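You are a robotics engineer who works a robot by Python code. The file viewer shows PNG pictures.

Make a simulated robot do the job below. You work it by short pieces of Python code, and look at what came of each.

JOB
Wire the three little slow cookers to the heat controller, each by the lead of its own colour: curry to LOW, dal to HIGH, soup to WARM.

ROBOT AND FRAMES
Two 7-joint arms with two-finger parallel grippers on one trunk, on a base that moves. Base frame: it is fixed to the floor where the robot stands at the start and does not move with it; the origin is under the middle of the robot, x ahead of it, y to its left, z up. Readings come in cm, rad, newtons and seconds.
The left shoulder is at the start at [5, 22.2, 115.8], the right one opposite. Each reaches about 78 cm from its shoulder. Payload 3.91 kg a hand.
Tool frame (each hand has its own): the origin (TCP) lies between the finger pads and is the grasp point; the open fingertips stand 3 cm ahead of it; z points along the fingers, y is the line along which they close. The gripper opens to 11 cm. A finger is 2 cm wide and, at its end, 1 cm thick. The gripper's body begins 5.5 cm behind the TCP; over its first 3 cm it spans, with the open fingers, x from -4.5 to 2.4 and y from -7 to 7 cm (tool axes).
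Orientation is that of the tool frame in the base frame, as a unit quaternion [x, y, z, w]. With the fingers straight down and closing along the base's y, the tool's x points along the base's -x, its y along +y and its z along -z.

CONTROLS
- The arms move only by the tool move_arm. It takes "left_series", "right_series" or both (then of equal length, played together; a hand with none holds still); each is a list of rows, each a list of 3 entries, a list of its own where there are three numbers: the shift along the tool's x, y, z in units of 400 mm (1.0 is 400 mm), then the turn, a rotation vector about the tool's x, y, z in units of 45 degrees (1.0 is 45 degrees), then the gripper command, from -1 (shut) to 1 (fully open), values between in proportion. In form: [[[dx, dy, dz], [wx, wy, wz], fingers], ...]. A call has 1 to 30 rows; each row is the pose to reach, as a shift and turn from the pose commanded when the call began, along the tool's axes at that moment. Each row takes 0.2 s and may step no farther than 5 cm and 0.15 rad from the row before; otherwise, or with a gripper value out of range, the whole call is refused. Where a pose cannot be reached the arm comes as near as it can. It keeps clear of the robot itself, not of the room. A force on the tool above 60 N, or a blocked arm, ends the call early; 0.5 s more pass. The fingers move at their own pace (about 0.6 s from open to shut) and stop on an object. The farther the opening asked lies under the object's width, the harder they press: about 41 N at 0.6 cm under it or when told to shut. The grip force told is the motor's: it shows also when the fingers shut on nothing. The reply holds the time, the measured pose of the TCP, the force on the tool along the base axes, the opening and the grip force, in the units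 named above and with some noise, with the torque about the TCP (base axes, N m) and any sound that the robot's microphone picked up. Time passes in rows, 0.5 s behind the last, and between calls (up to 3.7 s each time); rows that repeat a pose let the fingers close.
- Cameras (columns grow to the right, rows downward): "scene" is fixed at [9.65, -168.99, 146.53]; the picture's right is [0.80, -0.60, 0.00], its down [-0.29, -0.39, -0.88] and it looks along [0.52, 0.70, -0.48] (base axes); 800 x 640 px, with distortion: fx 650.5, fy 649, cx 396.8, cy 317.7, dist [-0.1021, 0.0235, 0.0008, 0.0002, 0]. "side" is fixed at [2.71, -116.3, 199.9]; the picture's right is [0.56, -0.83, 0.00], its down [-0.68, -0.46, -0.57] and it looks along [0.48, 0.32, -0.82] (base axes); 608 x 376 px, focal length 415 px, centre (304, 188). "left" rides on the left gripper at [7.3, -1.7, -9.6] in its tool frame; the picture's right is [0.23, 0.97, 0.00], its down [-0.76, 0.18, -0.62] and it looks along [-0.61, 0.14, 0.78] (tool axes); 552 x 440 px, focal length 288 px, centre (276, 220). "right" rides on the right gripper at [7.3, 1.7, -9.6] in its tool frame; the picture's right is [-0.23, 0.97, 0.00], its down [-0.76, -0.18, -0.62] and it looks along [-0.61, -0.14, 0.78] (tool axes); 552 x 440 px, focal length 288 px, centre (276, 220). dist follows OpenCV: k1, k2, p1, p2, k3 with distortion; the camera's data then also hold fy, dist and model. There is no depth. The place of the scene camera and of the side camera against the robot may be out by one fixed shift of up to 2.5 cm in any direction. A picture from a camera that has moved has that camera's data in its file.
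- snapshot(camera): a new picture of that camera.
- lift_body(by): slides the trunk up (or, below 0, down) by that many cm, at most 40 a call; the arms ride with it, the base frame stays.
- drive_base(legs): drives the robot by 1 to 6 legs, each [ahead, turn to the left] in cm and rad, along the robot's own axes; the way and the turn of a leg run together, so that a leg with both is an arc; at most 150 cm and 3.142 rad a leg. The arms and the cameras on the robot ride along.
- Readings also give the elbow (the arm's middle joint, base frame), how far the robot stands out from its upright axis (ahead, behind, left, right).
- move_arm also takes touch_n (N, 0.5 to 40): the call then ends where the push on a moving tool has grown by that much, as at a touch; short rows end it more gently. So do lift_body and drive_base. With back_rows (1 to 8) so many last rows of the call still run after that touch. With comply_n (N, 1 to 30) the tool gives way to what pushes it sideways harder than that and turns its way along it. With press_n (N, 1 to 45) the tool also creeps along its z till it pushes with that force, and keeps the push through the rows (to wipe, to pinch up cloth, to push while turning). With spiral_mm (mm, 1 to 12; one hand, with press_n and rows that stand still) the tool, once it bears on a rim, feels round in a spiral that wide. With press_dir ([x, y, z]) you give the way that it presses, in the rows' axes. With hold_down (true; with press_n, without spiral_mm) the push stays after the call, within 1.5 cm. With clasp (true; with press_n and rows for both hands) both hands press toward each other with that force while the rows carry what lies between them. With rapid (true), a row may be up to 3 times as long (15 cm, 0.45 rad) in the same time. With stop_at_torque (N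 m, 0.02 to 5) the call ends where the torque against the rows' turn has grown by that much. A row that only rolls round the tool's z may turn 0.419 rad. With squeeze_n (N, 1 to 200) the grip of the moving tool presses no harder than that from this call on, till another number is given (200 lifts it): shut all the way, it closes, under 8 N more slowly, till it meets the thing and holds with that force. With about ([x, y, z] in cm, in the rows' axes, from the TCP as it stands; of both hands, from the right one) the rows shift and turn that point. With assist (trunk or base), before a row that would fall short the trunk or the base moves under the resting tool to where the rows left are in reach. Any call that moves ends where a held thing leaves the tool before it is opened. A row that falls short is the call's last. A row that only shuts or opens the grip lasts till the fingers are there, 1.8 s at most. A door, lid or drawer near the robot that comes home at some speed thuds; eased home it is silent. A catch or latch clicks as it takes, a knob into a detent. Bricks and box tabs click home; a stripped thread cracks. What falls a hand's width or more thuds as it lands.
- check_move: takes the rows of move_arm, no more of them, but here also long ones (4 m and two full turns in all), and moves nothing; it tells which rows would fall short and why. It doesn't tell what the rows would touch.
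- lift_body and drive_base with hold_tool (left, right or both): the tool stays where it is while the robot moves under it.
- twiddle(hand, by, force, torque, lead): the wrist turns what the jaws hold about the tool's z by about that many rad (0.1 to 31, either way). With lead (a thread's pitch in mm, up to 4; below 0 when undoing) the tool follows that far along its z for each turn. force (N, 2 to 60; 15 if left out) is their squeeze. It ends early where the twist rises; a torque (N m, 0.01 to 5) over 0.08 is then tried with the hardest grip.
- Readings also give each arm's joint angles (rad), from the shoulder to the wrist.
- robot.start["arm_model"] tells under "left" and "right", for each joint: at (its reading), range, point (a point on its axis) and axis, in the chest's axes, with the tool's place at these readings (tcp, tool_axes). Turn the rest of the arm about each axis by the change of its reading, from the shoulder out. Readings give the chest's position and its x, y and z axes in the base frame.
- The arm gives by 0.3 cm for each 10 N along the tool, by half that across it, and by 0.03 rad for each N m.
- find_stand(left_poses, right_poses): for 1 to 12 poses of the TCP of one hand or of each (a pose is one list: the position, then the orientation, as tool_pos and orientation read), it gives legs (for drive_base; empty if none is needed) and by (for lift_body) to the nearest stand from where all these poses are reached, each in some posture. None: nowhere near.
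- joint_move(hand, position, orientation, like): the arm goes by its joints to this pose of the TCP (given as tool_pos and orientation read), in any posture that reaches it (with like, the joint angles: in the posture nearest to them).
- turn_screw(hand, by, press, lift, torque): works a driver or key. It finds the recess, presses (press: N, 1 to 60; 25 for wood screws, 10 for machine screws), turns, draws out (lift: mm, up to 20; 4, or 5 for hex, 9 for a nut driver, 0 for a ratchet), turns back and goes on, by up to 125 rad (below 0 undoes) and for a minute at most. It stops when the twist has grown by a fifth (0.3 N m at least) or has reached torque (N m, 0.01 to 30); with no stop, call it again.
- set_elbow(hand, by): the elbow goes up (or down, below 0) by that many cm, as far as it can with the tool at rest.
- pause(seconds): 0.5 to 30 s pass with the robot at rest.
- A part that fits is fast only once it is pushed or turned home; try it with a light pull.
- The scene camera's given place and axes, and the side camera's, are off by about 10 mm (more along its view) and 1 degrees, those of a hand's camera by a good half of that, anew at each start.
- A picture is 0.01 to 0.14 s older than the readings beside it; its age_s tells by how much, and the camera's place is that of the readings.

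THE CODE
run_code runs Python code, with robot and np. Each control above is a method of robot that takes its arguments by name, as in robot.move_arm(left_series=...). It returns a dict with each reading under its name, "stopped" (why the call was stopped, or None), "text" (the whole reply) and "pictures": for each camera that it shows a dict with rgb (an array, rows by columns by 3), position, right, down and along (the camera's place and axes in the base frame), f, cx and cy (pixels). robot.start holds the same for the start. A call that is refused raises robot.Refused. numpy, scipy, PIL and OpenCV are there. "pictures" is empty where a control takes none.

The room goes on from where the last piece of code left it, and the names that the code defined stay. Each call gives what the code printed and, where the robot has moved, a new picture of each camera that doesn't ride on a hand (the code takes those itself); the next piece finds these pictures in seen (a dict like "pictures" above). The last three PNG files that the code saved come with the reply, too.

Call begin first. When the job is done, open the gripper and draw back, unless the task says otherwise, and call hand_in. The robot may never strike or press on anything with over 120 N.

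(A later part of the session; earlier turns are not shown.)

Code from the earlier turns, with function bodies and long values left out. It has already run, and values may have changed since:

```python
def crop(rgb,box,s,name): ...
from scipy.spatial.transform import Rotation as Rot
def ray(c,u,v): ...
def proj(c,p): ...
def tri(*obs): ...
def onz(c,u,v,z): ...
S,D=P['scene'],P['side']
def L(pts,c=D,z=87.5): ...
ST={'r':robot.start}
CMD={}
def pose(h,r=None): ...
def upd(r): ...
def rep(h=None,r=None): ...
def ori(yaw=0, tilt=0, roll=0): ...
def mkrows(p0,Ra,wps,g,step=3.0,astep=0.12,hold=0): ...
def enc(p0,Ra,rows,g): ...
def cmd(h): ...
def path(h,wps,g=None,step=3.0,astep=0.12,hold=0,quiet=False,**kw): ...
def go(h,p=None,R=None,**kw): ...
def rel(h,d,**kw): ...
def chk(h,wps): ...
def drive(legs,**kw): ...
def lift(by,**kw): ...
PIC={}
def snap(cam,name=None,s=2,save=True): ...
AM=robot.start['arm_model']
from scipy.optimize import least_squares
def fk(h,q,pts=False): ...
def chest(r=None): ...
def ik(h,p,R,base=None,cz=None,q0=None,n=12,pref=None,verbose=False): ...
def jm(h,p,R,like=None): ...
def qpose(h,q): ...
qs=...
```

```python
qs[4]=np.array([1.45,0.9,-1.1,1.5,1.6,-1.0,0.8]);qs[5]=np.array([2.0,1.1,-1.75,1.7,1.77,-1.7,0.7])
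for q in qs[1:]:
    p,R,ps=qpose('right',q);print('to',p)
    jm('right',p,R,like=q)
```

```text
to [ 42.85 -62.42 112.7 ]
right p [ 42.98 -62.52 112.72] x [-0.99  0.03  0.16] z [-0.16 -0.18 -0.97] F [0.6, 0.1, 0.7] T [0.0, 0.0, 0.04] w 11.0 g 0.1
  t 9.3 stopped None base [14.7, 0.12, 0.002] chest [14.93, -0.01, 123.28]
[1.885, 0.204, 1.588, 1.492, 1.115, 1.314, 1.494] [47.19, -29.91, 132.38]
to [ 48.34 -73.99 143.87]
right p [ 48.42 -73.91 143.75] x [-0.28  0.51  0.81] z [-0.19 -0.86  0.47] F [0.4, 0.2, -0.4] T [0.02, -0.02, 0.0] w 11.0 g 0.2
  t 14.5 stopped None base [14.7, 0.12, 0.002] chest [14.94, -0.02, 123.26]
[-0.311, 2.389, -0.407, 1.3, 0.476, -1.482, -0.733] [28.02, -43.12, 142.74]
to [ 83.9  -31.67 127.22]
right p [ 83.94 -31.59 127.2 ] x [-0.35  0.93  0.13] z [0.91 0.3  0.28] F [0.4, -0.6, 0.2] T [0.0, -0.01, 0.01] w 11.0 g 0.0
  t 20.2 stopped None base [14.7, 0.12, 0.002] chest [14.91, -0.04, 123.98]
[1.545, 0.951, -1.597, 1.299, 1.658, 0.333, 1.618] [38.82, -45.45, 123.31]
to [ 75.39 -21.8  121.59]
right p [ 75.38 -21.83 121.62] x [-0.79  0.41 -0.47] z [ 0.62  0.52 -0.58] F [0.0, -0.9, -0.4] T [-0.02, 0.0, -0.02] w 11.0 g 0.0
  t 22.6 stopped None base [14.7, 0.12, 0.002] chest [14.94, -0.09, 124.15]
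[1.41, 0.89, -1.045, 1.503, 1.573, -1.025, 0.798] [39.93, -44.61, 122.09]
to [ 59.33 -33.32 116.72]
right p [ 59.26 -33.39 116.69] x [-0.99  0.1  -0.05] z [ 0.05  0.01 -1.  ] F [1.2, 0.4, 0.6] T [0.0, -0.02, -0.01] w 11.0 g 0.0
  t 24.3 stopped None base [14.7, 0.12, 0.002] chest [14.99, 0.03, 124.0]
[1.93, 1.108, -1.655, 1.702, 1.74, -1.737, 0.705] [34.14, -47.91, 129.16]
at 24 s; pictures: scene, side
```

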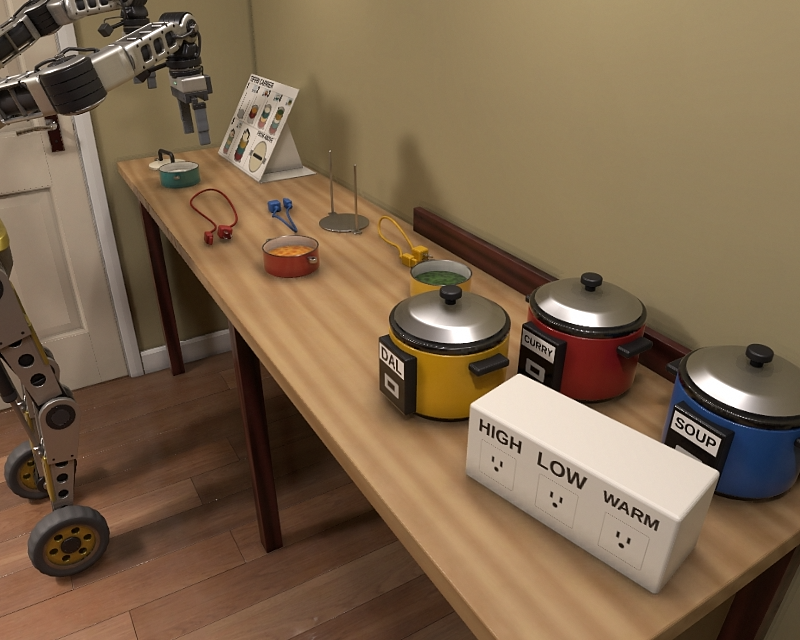

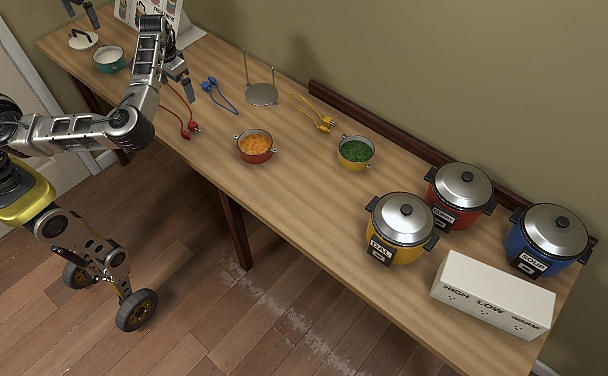

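```python
path('right',[([64,-26,104],ori(0,0)),([65,-25,95],ori(0,0))])
snap('right','r2')
path('right',[([65,-26,98],ori(45,0)),([64.5,-27,95],ori(90,25))])
snap('right','r3')
print(ST['r']['right_joint angles'])
```

```text
right p [ 65.04 -24.76  95.15] x [-1.  0. -0.] z [ 0. -0. -1.] F [-0.2, -0.3, 0.2] T [-0.02, -0.01, 0.0] w 11.0 g 0.0
  t 26.8 stopped None base [14.7, 0.12, 0.002] chest [14.98, 0.03, 124.03]
   ["right joints allow a turn about the tool's z of: [2.269, -3.665]"]
right p [ 64.53 -26.79  95.09] x [-0.   -0.91 -0.43] z [-0.    0.43 -0.91] F [0.2, 0.2, 0.5] T [0.05, 0.0, 0.02] w 11.0 g 0.0
  t 30.3 stopped None base [14.7, 0.12, 0.002] chest [14.95, 0.04, 123.38]
   ["right joints allow a turn about the tool's z of: [4.363, -1.745]"]
[1.368, 0.948, -1.634, 1.382, 1.93, -1.164, -1.269]
at 30 s; pictures: scene, side, r2.png, r3.png
```

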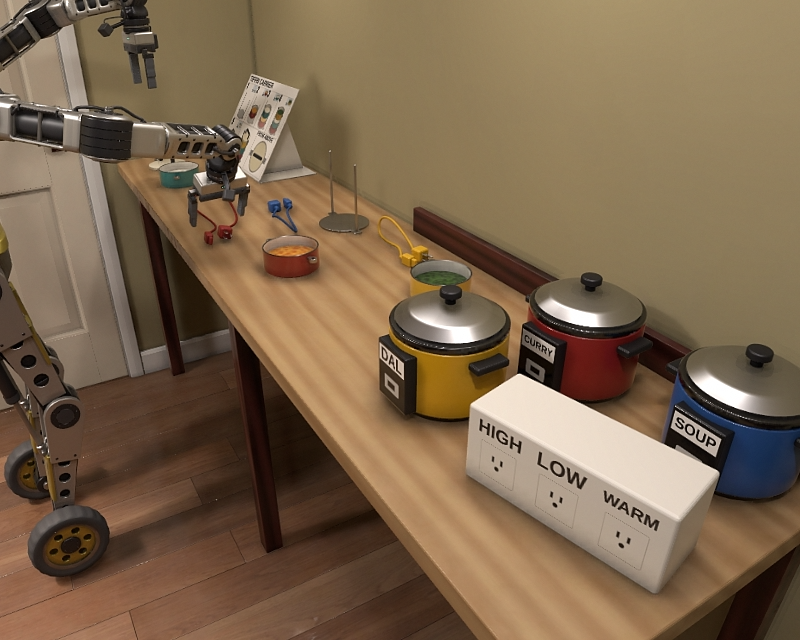

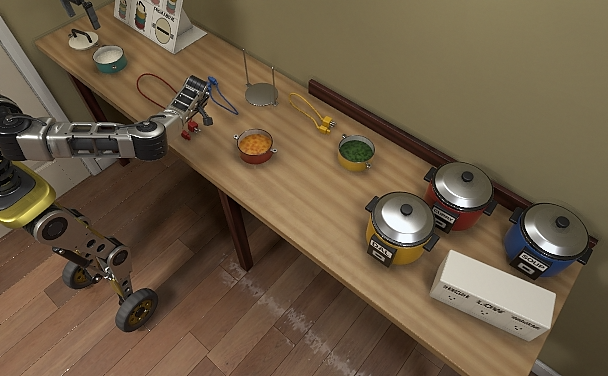

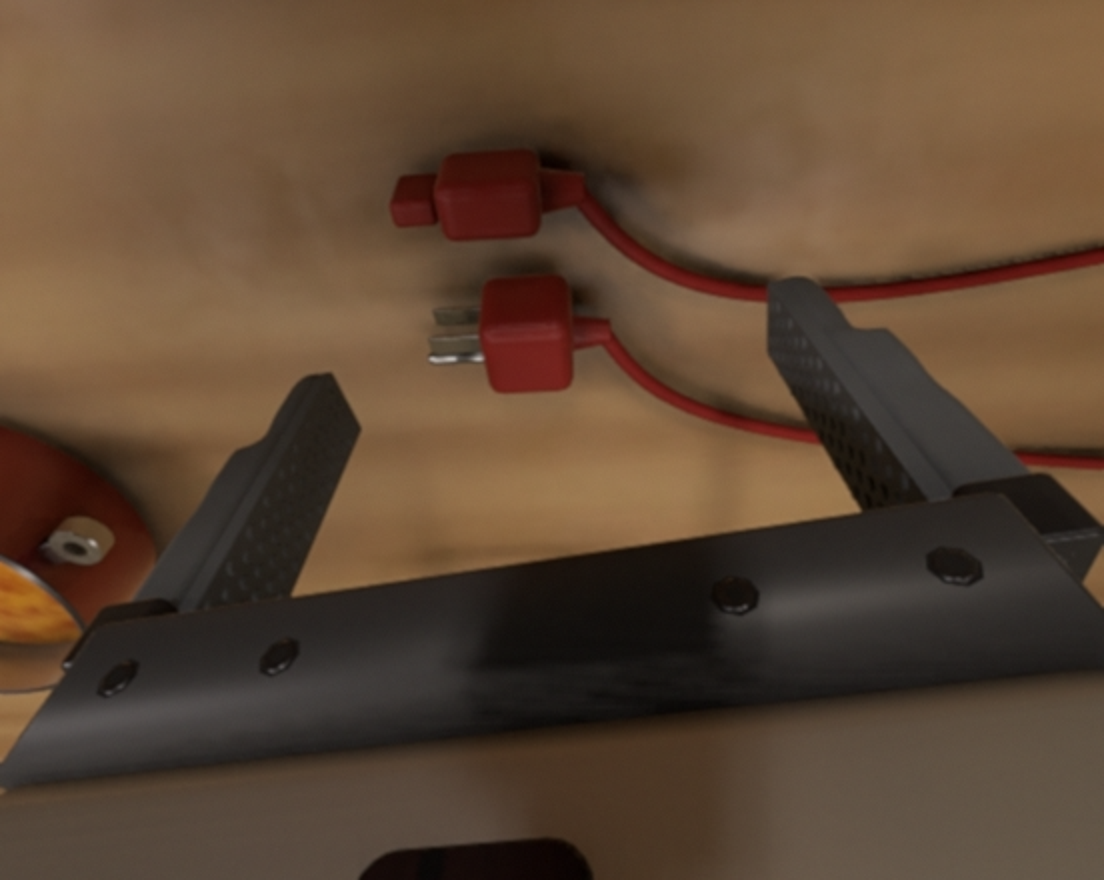

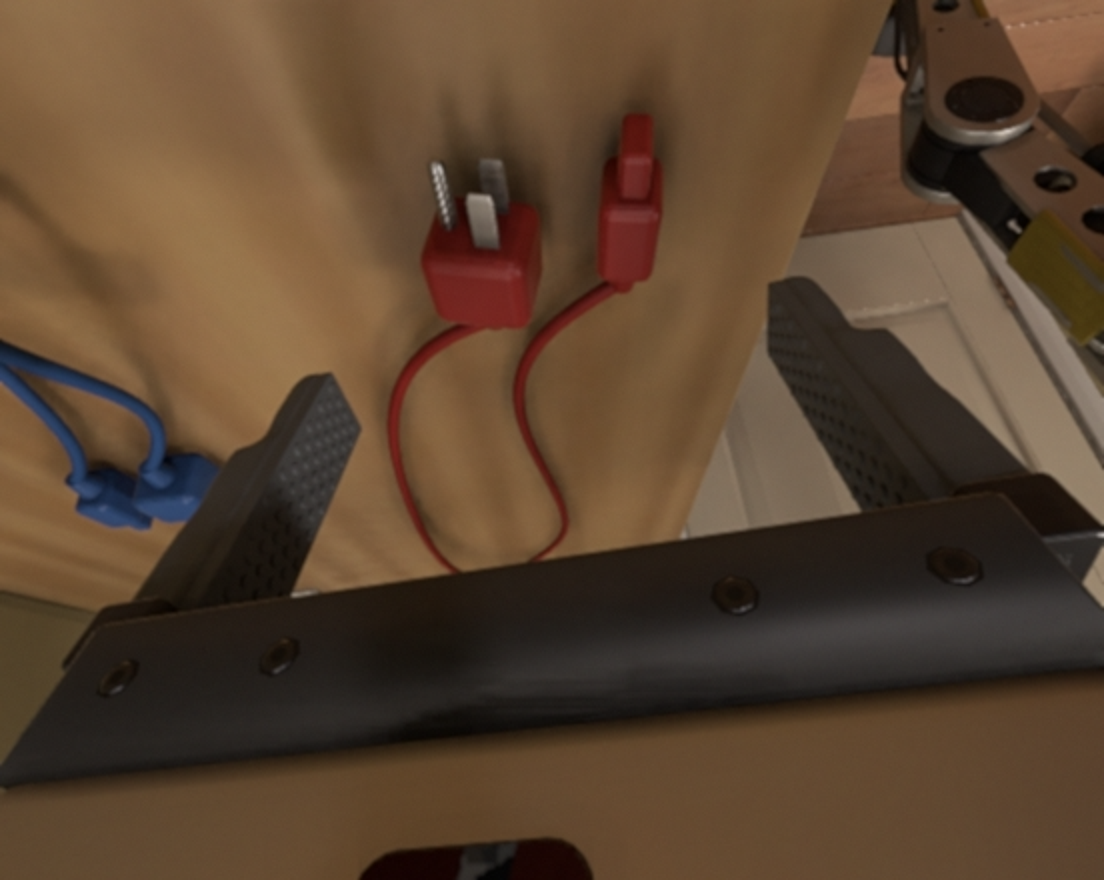

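```python
path('right',[([64,-27,104],ori(60,10)),([60,-22,112],ori(0,0))],quiet=True)
print('sign',[onz(D,u,v,87) for u,v in [(175,53),(207,33),(114,16)]],'frame',onz(D,261,94,87))
drive([[18,0]])
chk('right',[([82,-12,104],ori(0,10)),([86,-11,96],ori(0,15))])
```

```text
sign [array([96.35, 12.84, 87.  ]), array([114.72,  10.86,  87.  ]), array([100.52,  55.73,  87.  ])] frame [ 96.47 -33.32  87.  ]
left p [ 80.98   8.62 122.53] x [-1.   -0.01 -0.  ] z [-0.  0. -1.] F [0.1, 0.1, 0.1] T [0.0, -0.01, -0.02] w 11.01 g 0.1
right p [ 78.63 -21.66 112.11] x [-1.   -0.01 -0.  ] z [ 0.  0. -1.] F [-0.1, -0.2, -0.5] T [0.04, 0.0, 0.0] w 11.0 g 0.1
  t 35.6 stopped None base [33.2, 0.09, 0.006] chest [33.36, -0.02, 123.87]
every row is in reach
at 36 s; pictures: scene, side
```

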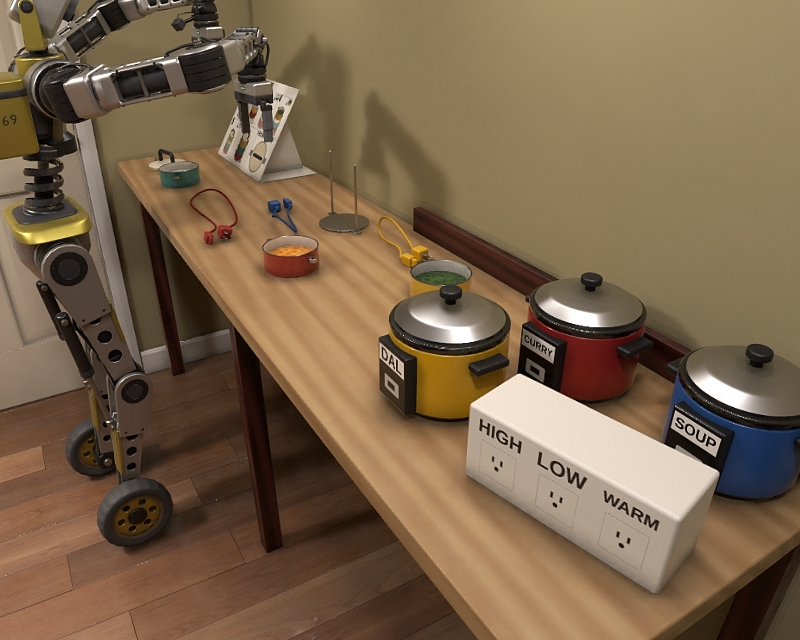

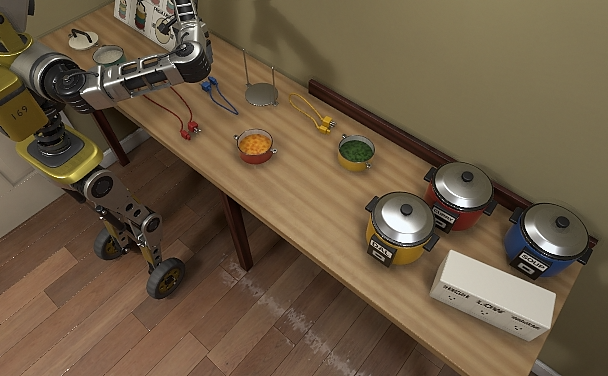

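```python
go('left',[68,28,118],ori(0,0))
path('right',[([82,-12,104],ori(0,10)),([86,-11,96],ori(0,15))])
snap('right','b1')
path('right',[([85,-10,99],ori(-20,15)),([86.5,-11,96],ori(-60,20))])
snap('right','b2')
```

```text
left p [ 67.93  28.   117.83] x [-1.  0. -0.] z [ 0. -0. -1.] F [0.3, -0.1, 0.2] T [0.03, -0.02, 0.0] w 11.01 g 0.1
  t 37.6 stopped None base [33.25, 0.09, 0.006] chest [33.37, -0.02, 123.88]
   ["left joints allow a turn about the tool's z of: [0.698, -5.236]"]
right p [ 85.74 -11.16  95.76] x [-0.97  0.   -0.25] z [ 0.25 -0.   -0.97] F [-0.6, 0.1, 0.0] T [0.03, -0.03, 0.02] w 11.0 g 0.0
  t 39.7 stopped None base [33.25, 0.09, 0.006] chest [33.49, 0.08, 123.96]
   ["right joints allow a turn about the tool's z of: [1.92, -4.189]"]
right p [ 86.33 -11.04  95.89] x [-0.47  0.82 -0.34] z [ 0.17 -0.3  -0.94] F [0.4, 0.7, 0.7] T [-0.01, 0.0, -0.01] w 11.0 g 0.0
  t 41.9 stopped None base [33.25, 0.09, 0.006] chest [33.4, 0.08, 124.34]
   ["right joints allow a turn about the tool's z of: [0.873, -5.061]"]
at 42 s; pictures: scene, side, b1.png, b2.png
```

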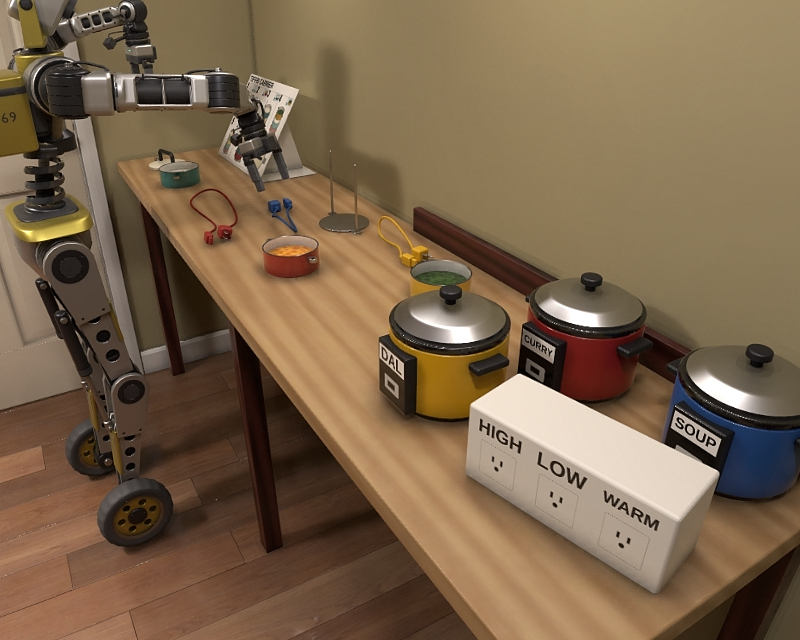

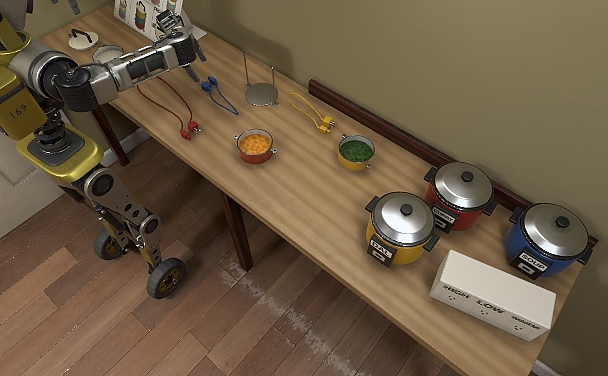

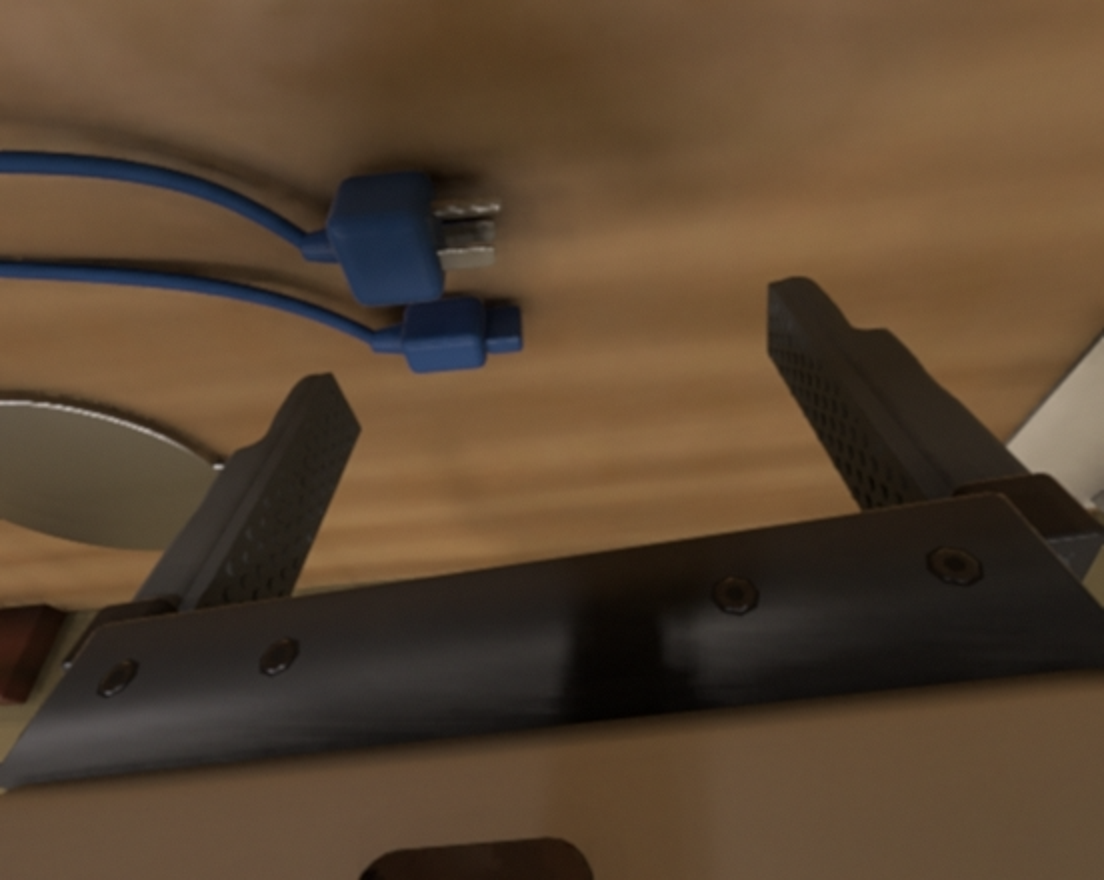

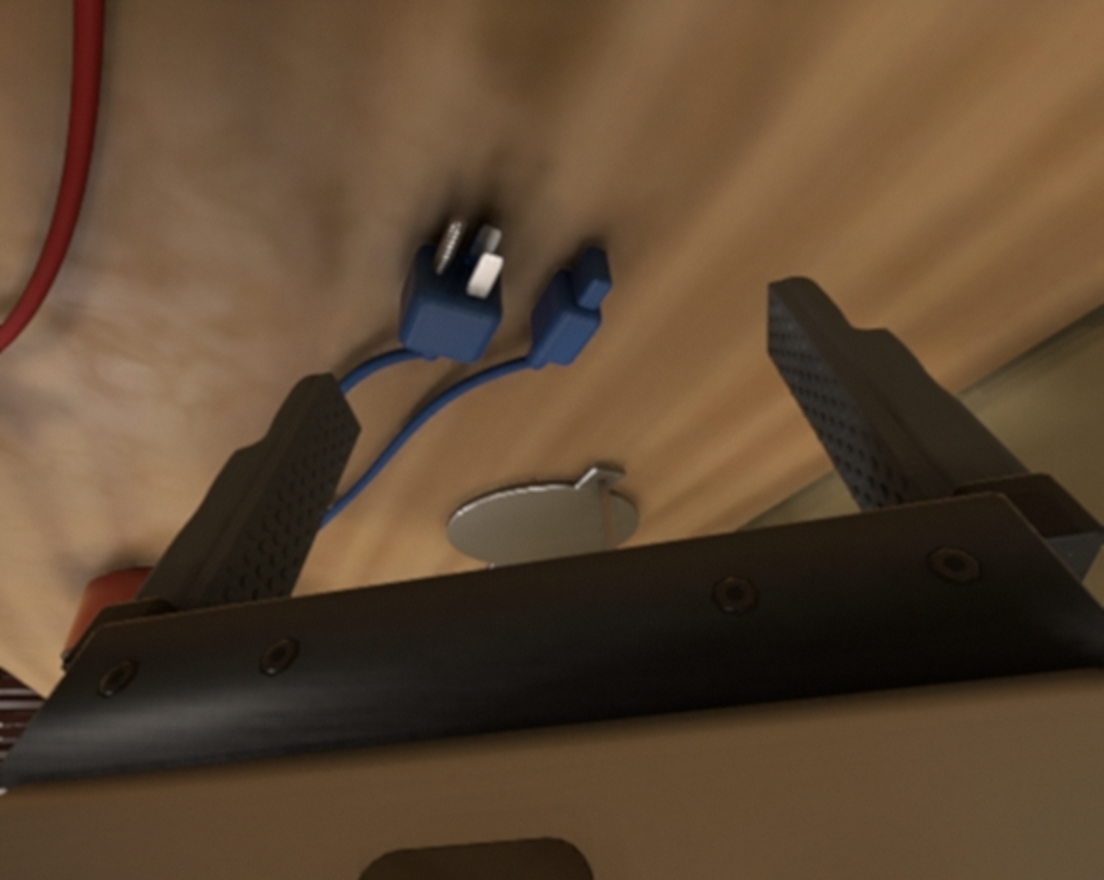

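```python
path('right',[([82,-14,113],ori(-30,10)),([78,-40,116],ori(-30,15)),([84,-57,108],ori(-30,25))])
chk('right',[([89,-62,99],ori(-30,25))])
snap('right','y1')
```

```text
right p [ 83.84 -57.13 108.22] x [-0.79  0.45 -0.42] z [ 0.36 -0.21 -0.91] F [0.2, 0.1, 0.2] T [-0.04, 0.03, 0.03] w 11.0 g 0.1
  t 47.4 stopped None base [33.25, 0.09, 0.006] chest [33.48, 0.04, 124.18]
   ["right joints allow a turn about the tool's z of: [2.443, -3.491]"]
every row is in reach
at 47 s; pictures: scene, side, y1.png
```

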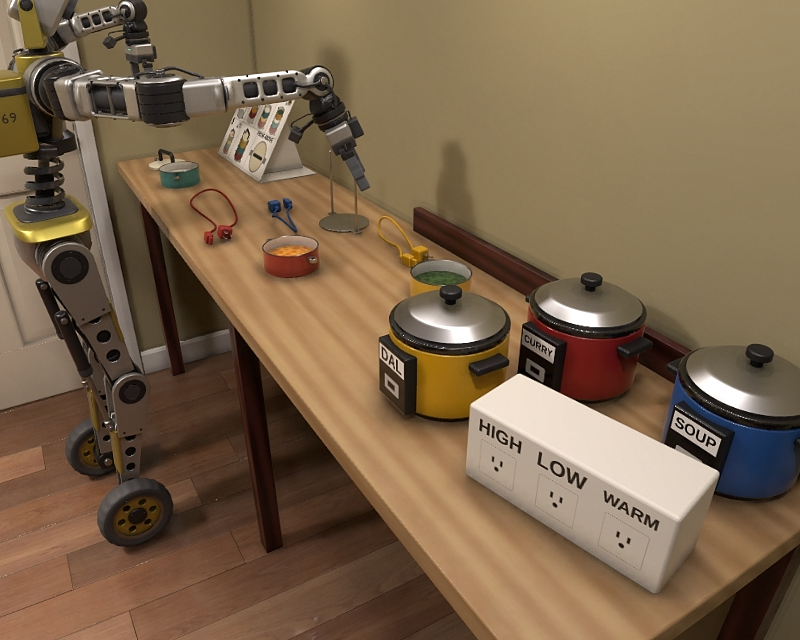

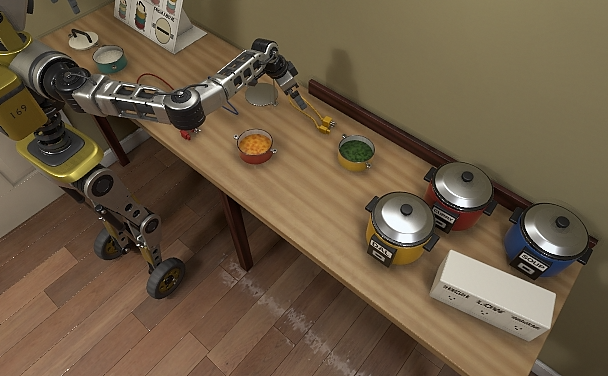

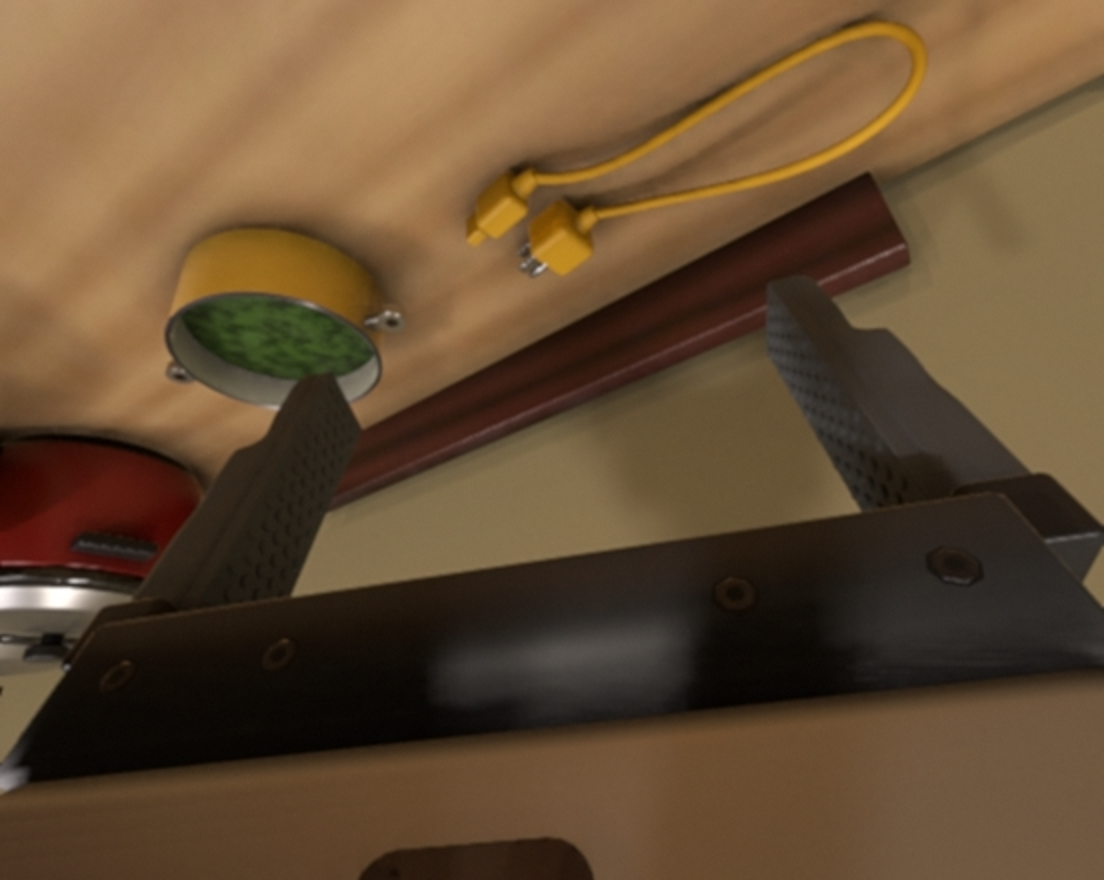

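```python
import time
path('right',[([78,-45,116],ori(-15,10)),([68,-28,118],ori(0,0))])
drive([[-23,0]])
drive([[0,-1.5708]])
print(ST['r']['stands out'])
```

```text
right p [ 68.04 -27.95 118.07] x [-1. -0. -0.] z [ 0. -0. -1.] F [-0.2, -0.2, -0.2] T [-0.01, 0.0, 0.01] w 11.0 g 0.0
  t 50.5 stopped None base [33.25, 0.09, 0.006] chest [33.43, 0.07, 124.21]
   ["right joints allow a turn about the tool's z of: [2.094, -4.014]"]
left p [ 45.54  27.9  118.11] x [-1.  0. -0.] z [ 0. -0. -1.] F [0.0, 0.1, 0.5] T [-0.03, 0.03, 0.0] w 11.01 g 0.0
right p [ 45.47 -28.14 118.05] x [-1. -0.  0.] z [-0. -0. -1.] F [0.7, 0.3, 0.7] T [0.03, -0.02, 0.01] w 11.0 g 0.0
  t 52.5 stopped None base [10.97, -0.19, 0.008] chest [10.9, -0.09, 124.31]
left p [ 39.19 -34.38 118.06] x [-0.01  1.   -0.  ] z [-0. -0. -1.] F [0.6, 0.0, 0.2] T [0.0, 0.0, -0.03] w 11.01 g 0.1
right p [-16.75 -34.99 118.03] x [-0.01  1.    0.  ] z [-0.  0. -1.] F [0.3, -0.3, -0.3] T [-0.04, 0.01, 0.01] w 11.0 g 0.2
  t 56.9 stopped None base [10.64, -0.34, -1.557] chest [10.9, -0.09, 124.31]
[39.5, 29.3, 55.5, 55.7]
at 57 s; pictures: scene, side
```

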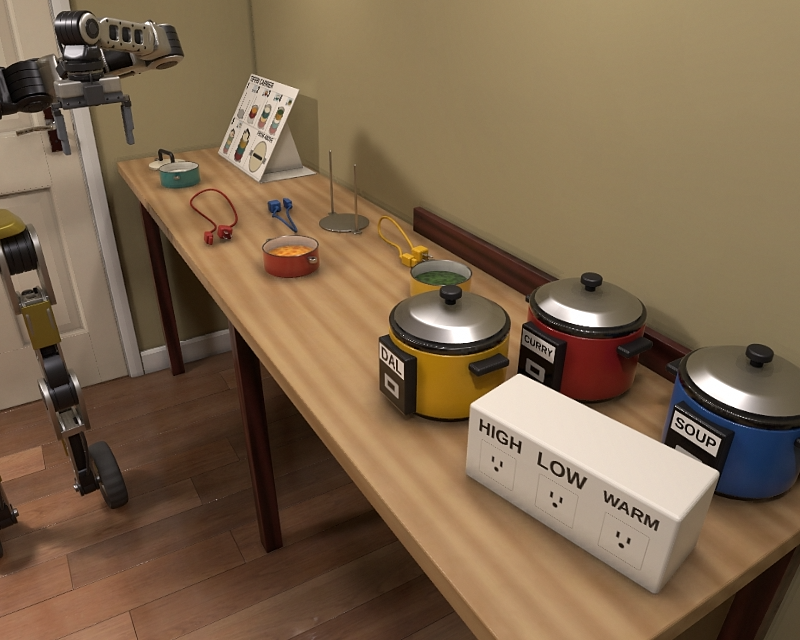

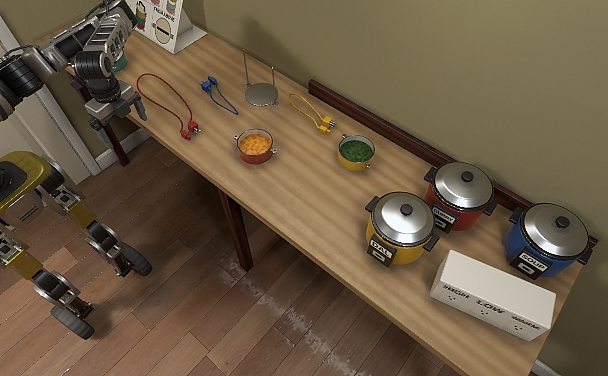

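```python
go('right',[-15,-45,118],ori(-90,45))
snap('right','f1')
go('right',[-16,-35,118],ori(-90,0))
```

```text
right p [-14.89 -45.06 118.06] x [-0.    0.7  -0.71] z [ 0.   -0.71 -0.7 ] F [0.1, 0.8, 0.1] T [-0.01, 0.05, -0.04] w 11.0 g 0.0
  t 58.8 stopped None base [10.64, -0.34, -1.557] chest [10.92, -0.08, 124.31]
   ["right joints allow a turn about the tool's z of: [1.92, -4.189]"]
right p [-16.09 -34.89 118.26] x [-0.  1.  0.] z [-0. -0. -1.] F [0.6, -0.5, -0.1] T [0.01, -0.03, -0.01] w 11.0 g 0.0
  t 61.2 stopped None base [10.65, -0.34, -1.557] chest [10.91, -0.09, 124.31]
   ["right joints allow a turn about the tool's z of: [1.92, -4.014]"]
at 61 s; pictures: scene, side, f1.png
```

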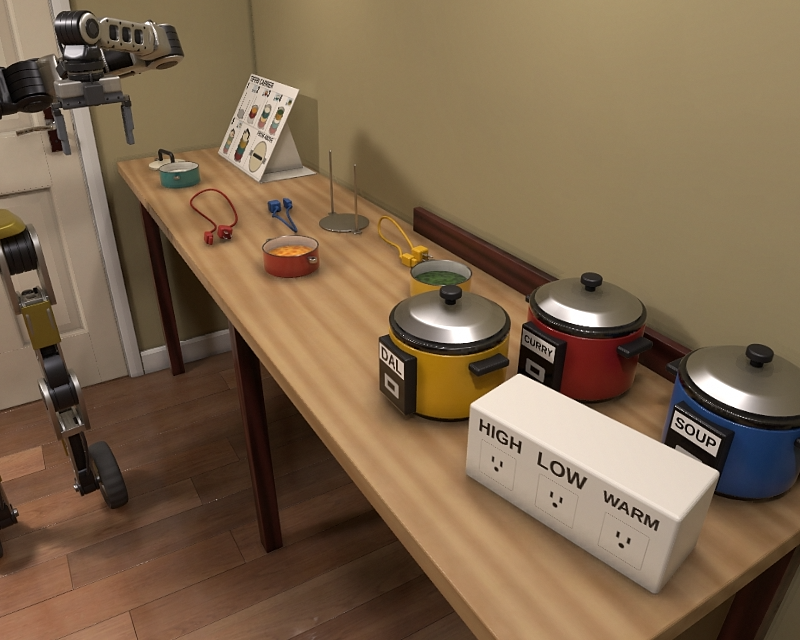

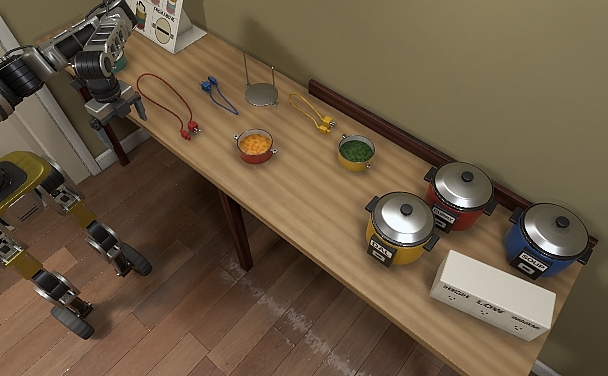

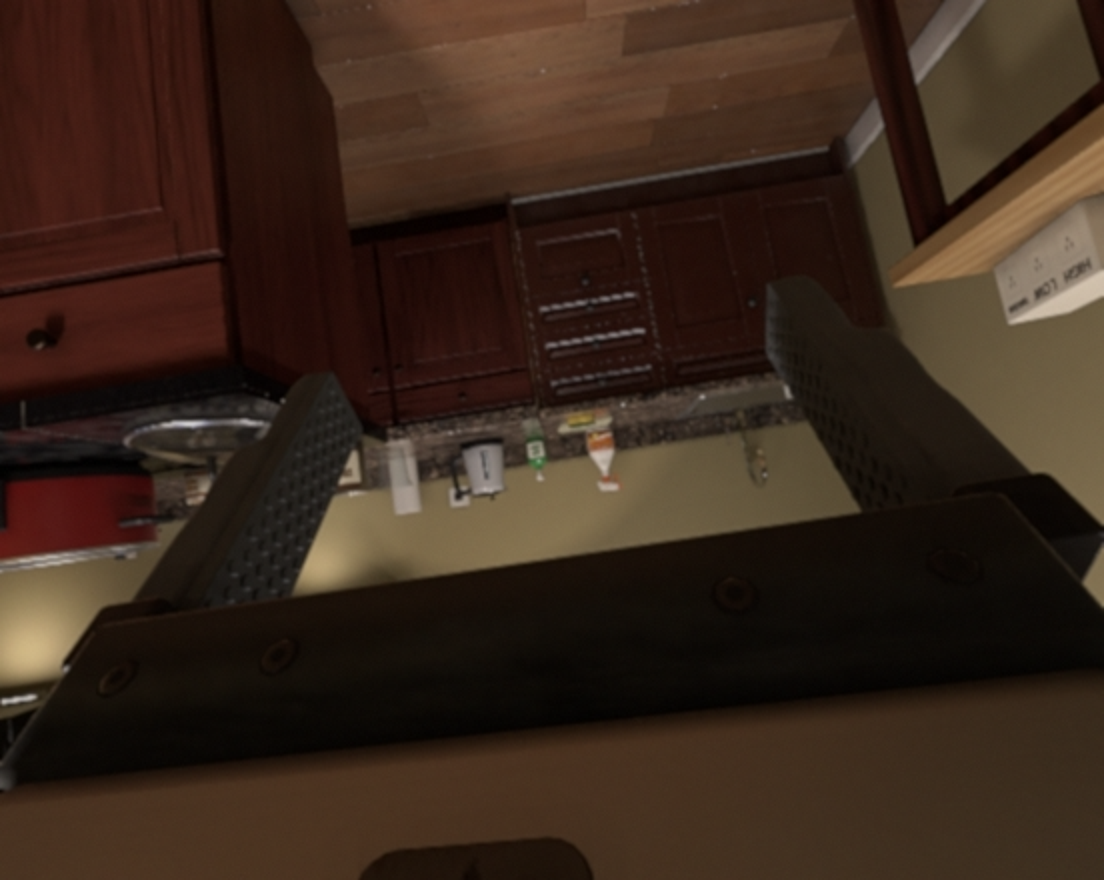

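```python
c=PIC['f1']
for n,u,v,z in [('top corner',240,368,88),('top corner',243,392,92),('top far',385,436,90),('floor',350,228,0),('floor',335,100,0),('floor',290,10,0),('cab floor',510,200,0),('cab floor',835,148,0),('table corner',893,287,87),('table edge',1000,275,87),('pot',0,570,108),('pot',150,545,108)]:
    print(n,onz(c,u/2,v/2,z))
go('right',[-18,-35,118],ori(-130,20))
snap('right','f2')
go('right',[-16,-35,118],ori(-90,0))
```

```text
top corner [ -75.61 -118.66   88.  ]
top corner [ -75.87 -119.19   92.  ]
top far [ -85.67 -194.05   90.  ]
floor [-106.32 -232.15    0.  ]
floor [ -76.94 -170.     -0.  ]
floor [ -71.85 -141.99    0.  ]
cab floor [ -43.81 -239.61    0.  ]
cab floor [  81.89 -258.08    0.  ]
table corner [  42.11 -153.48   87.  ]
table edge [  65.78 -160.7    87.  ]
pot [-267.53 -227.7   108.  ]
pot [-203.85 -232.03  108.  ]
right p [-18.05 -35.08 118.22] x [ 0.61  0.72 -0.34] z [-0.22 -0.26 -0.94] F [-0.3, -0.3, 0.7] T [0.02, 0.03, 0.02] w 11.0 g 0.0
  t 63.0 stopped None base [10.65, -0.34, -1.557] chest [10.89, -0.06, 123.75]
   ["right joints allow a turn about the tool's z of: [1.222, -4.712]"]
right p [-16.02 -35.   118.18] x [-0.  1. -0.] z [-0. -0. -1.] F [-0.2, 0.7, 0.4] T [-0.03, 0.03, 0.01] w 11.0 g 0.0
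  t 65.4 stopped None base [10.64, -0.34, -1.557] chest [10.9, -0.07, 123.75]
   ["right joints allow a turn about the tool's z of: [2.094, -4.014]"]
at 65 s; pictures: scene, side, f2.png
```

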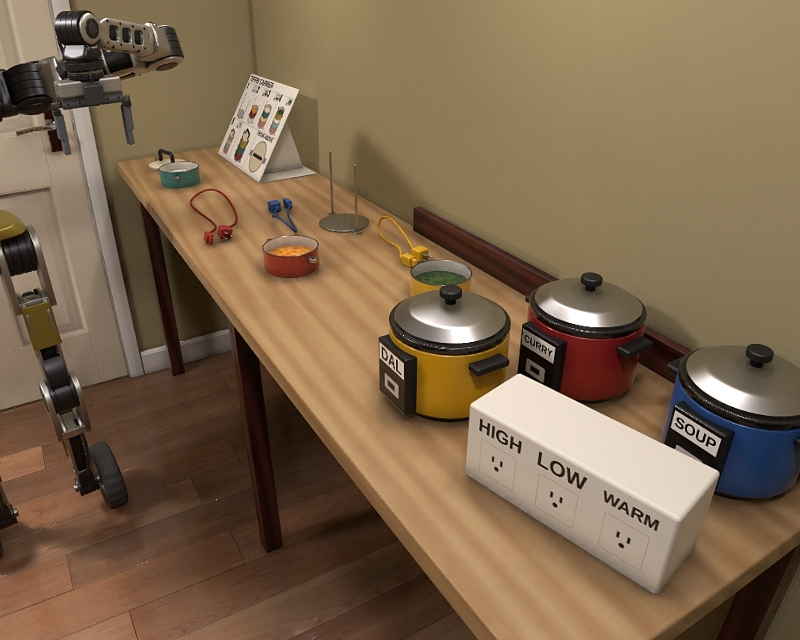

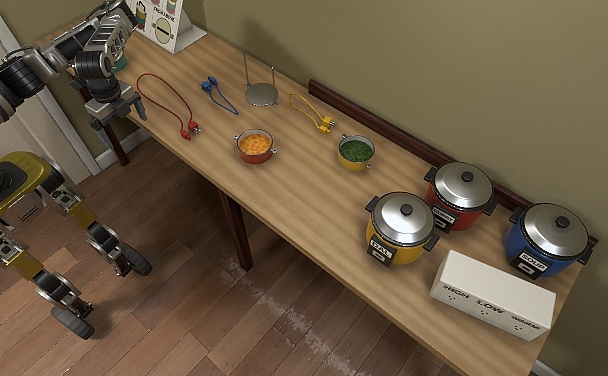

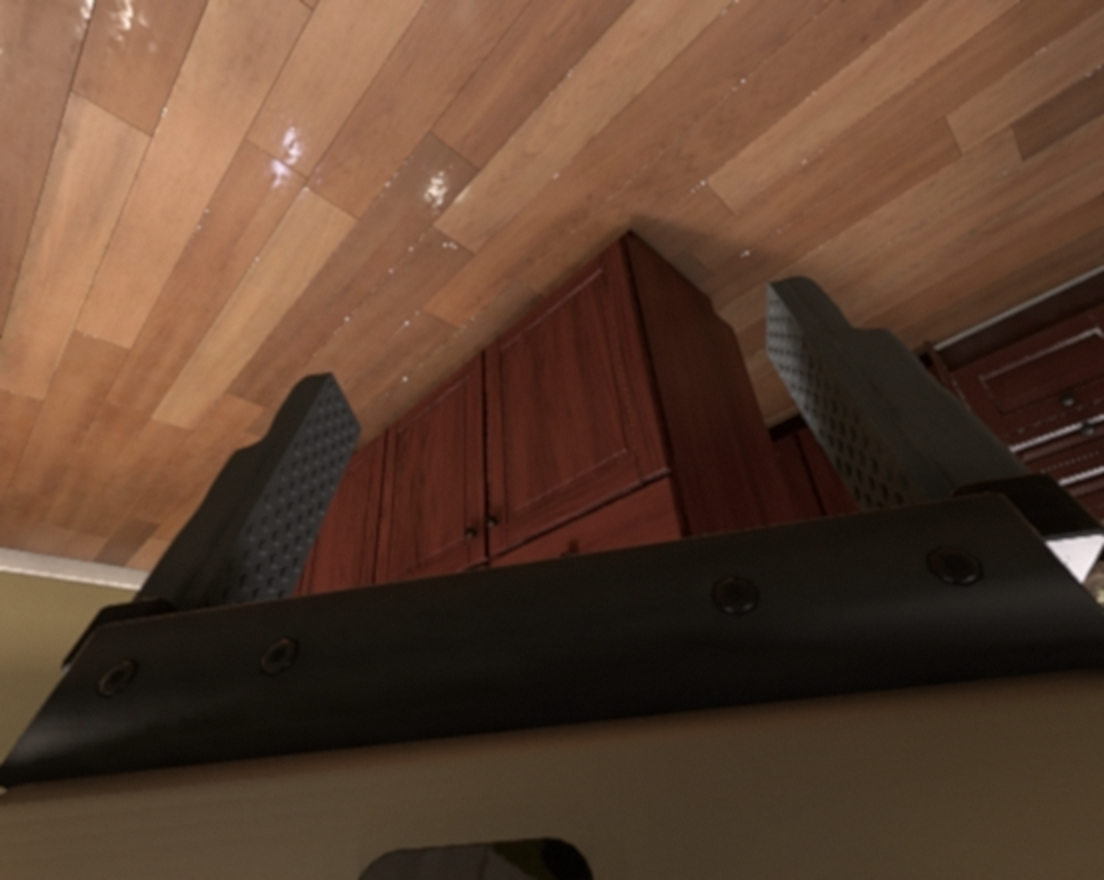

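```python
def wrap(a): return (a+np.pi)%(2*np.pi)-np.pi
def base():
    return np.array(ST['r']['robot x, y, heading'],float)
def dq(legs,**kw):
    r=upd(robot.drive_base(legs=legs,**kw));CMD.clear()
    if r['stopped']: rep(); raise RuntimeError('drive stopped '+str(r['stopped']))
    return r
def turn_to(a,**kw):
    d=wrap(a-base()[2])
    if abs(d)>0.012: dq([[0,float(d)]],**kw)
def nav(x,y,hd=None,back=False,**kw):
    b=base();d=np.array([x,y])-b[:2];L=np.linalg.norm(d)
    if L>1:
        a=np.arctan2(d[1],d[0])+(np.pi if back else 0);turn_to(a,**kw)
        n=int(np.ceil(L/140));dq([[float((-L if back else L)/n),0]]*n,**kw)
    if hd is not None: turn_to(hd,**kw)
    print('base',base())
nav(2,-120,0)
nav(20,base()[1],0)
rep();print(ST['r']['stands out'])
```

```text
base [   1.03 -119.8     0.02]
base [  20.67 -120.19   -0.  ]
left p [ 55.24 -92.29 118.11] x [-1.    0.01 -0.  ] z [ 0. -0. -1.] F [0.0, 0.2, 0.0] T [0.01, 0.02, -0.02] w 11.01 g 0.0
right p [  54.72 -147.64  118.22] x [-1.    0.02 -0.  ] z [ 0. -0. -1.] F [1.3, 0.3, 0.2] T [0.01, -0.01, 0.0] w 11.0 g 0.1
  t 79.9 stopped None base [20.67, -120.19, -0.003] chest [20.54, -120.19, 123.88]
[39.5, 29.3, 55.5, 55.4]
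at 80 s; pictures: scene, side
```

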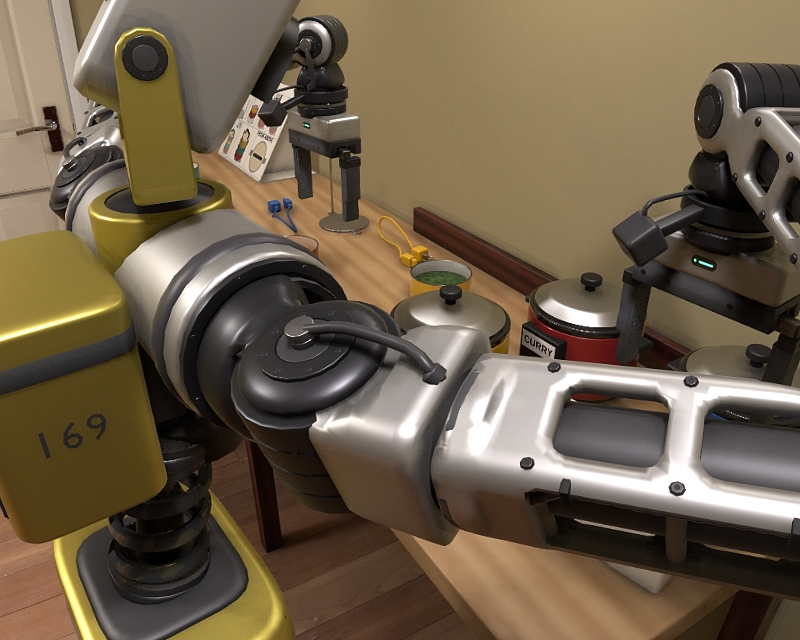

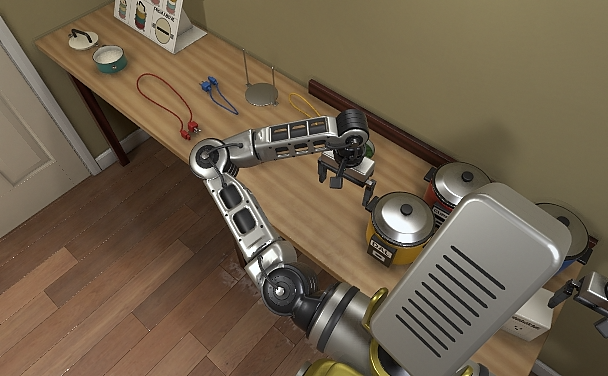

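```python
path('right',[([64,-140,110],ori(0,5))],quiet=True);snap('right','s1')
path('right',[([66,-122,111],ori(0,5))],quiet=True);snap('right','s2')
path('right',[([55,-135,106],ori(0,5))],quiet=True);snap('right','s3')
rep('right')
```

```text
right p [  54.88 -134.92  106.  ] x [-1.   -0.   -0.09] z [ 0.09  0.   -1.  ] F [-0.2, -0.3, 0.5] T [-0.02, 0.01, 0.0] w 11.0 g 0.0
  t 85.5 stopped None base [20.6, -120.18, -0.001] chest [20.51, -120.13, 123.92]
   ["right joints allow a turn about the tool's z of: [1.571, -4.363]"]
at 85 s; pictures: scene, side, s1.png, s2.png, s3.png
```

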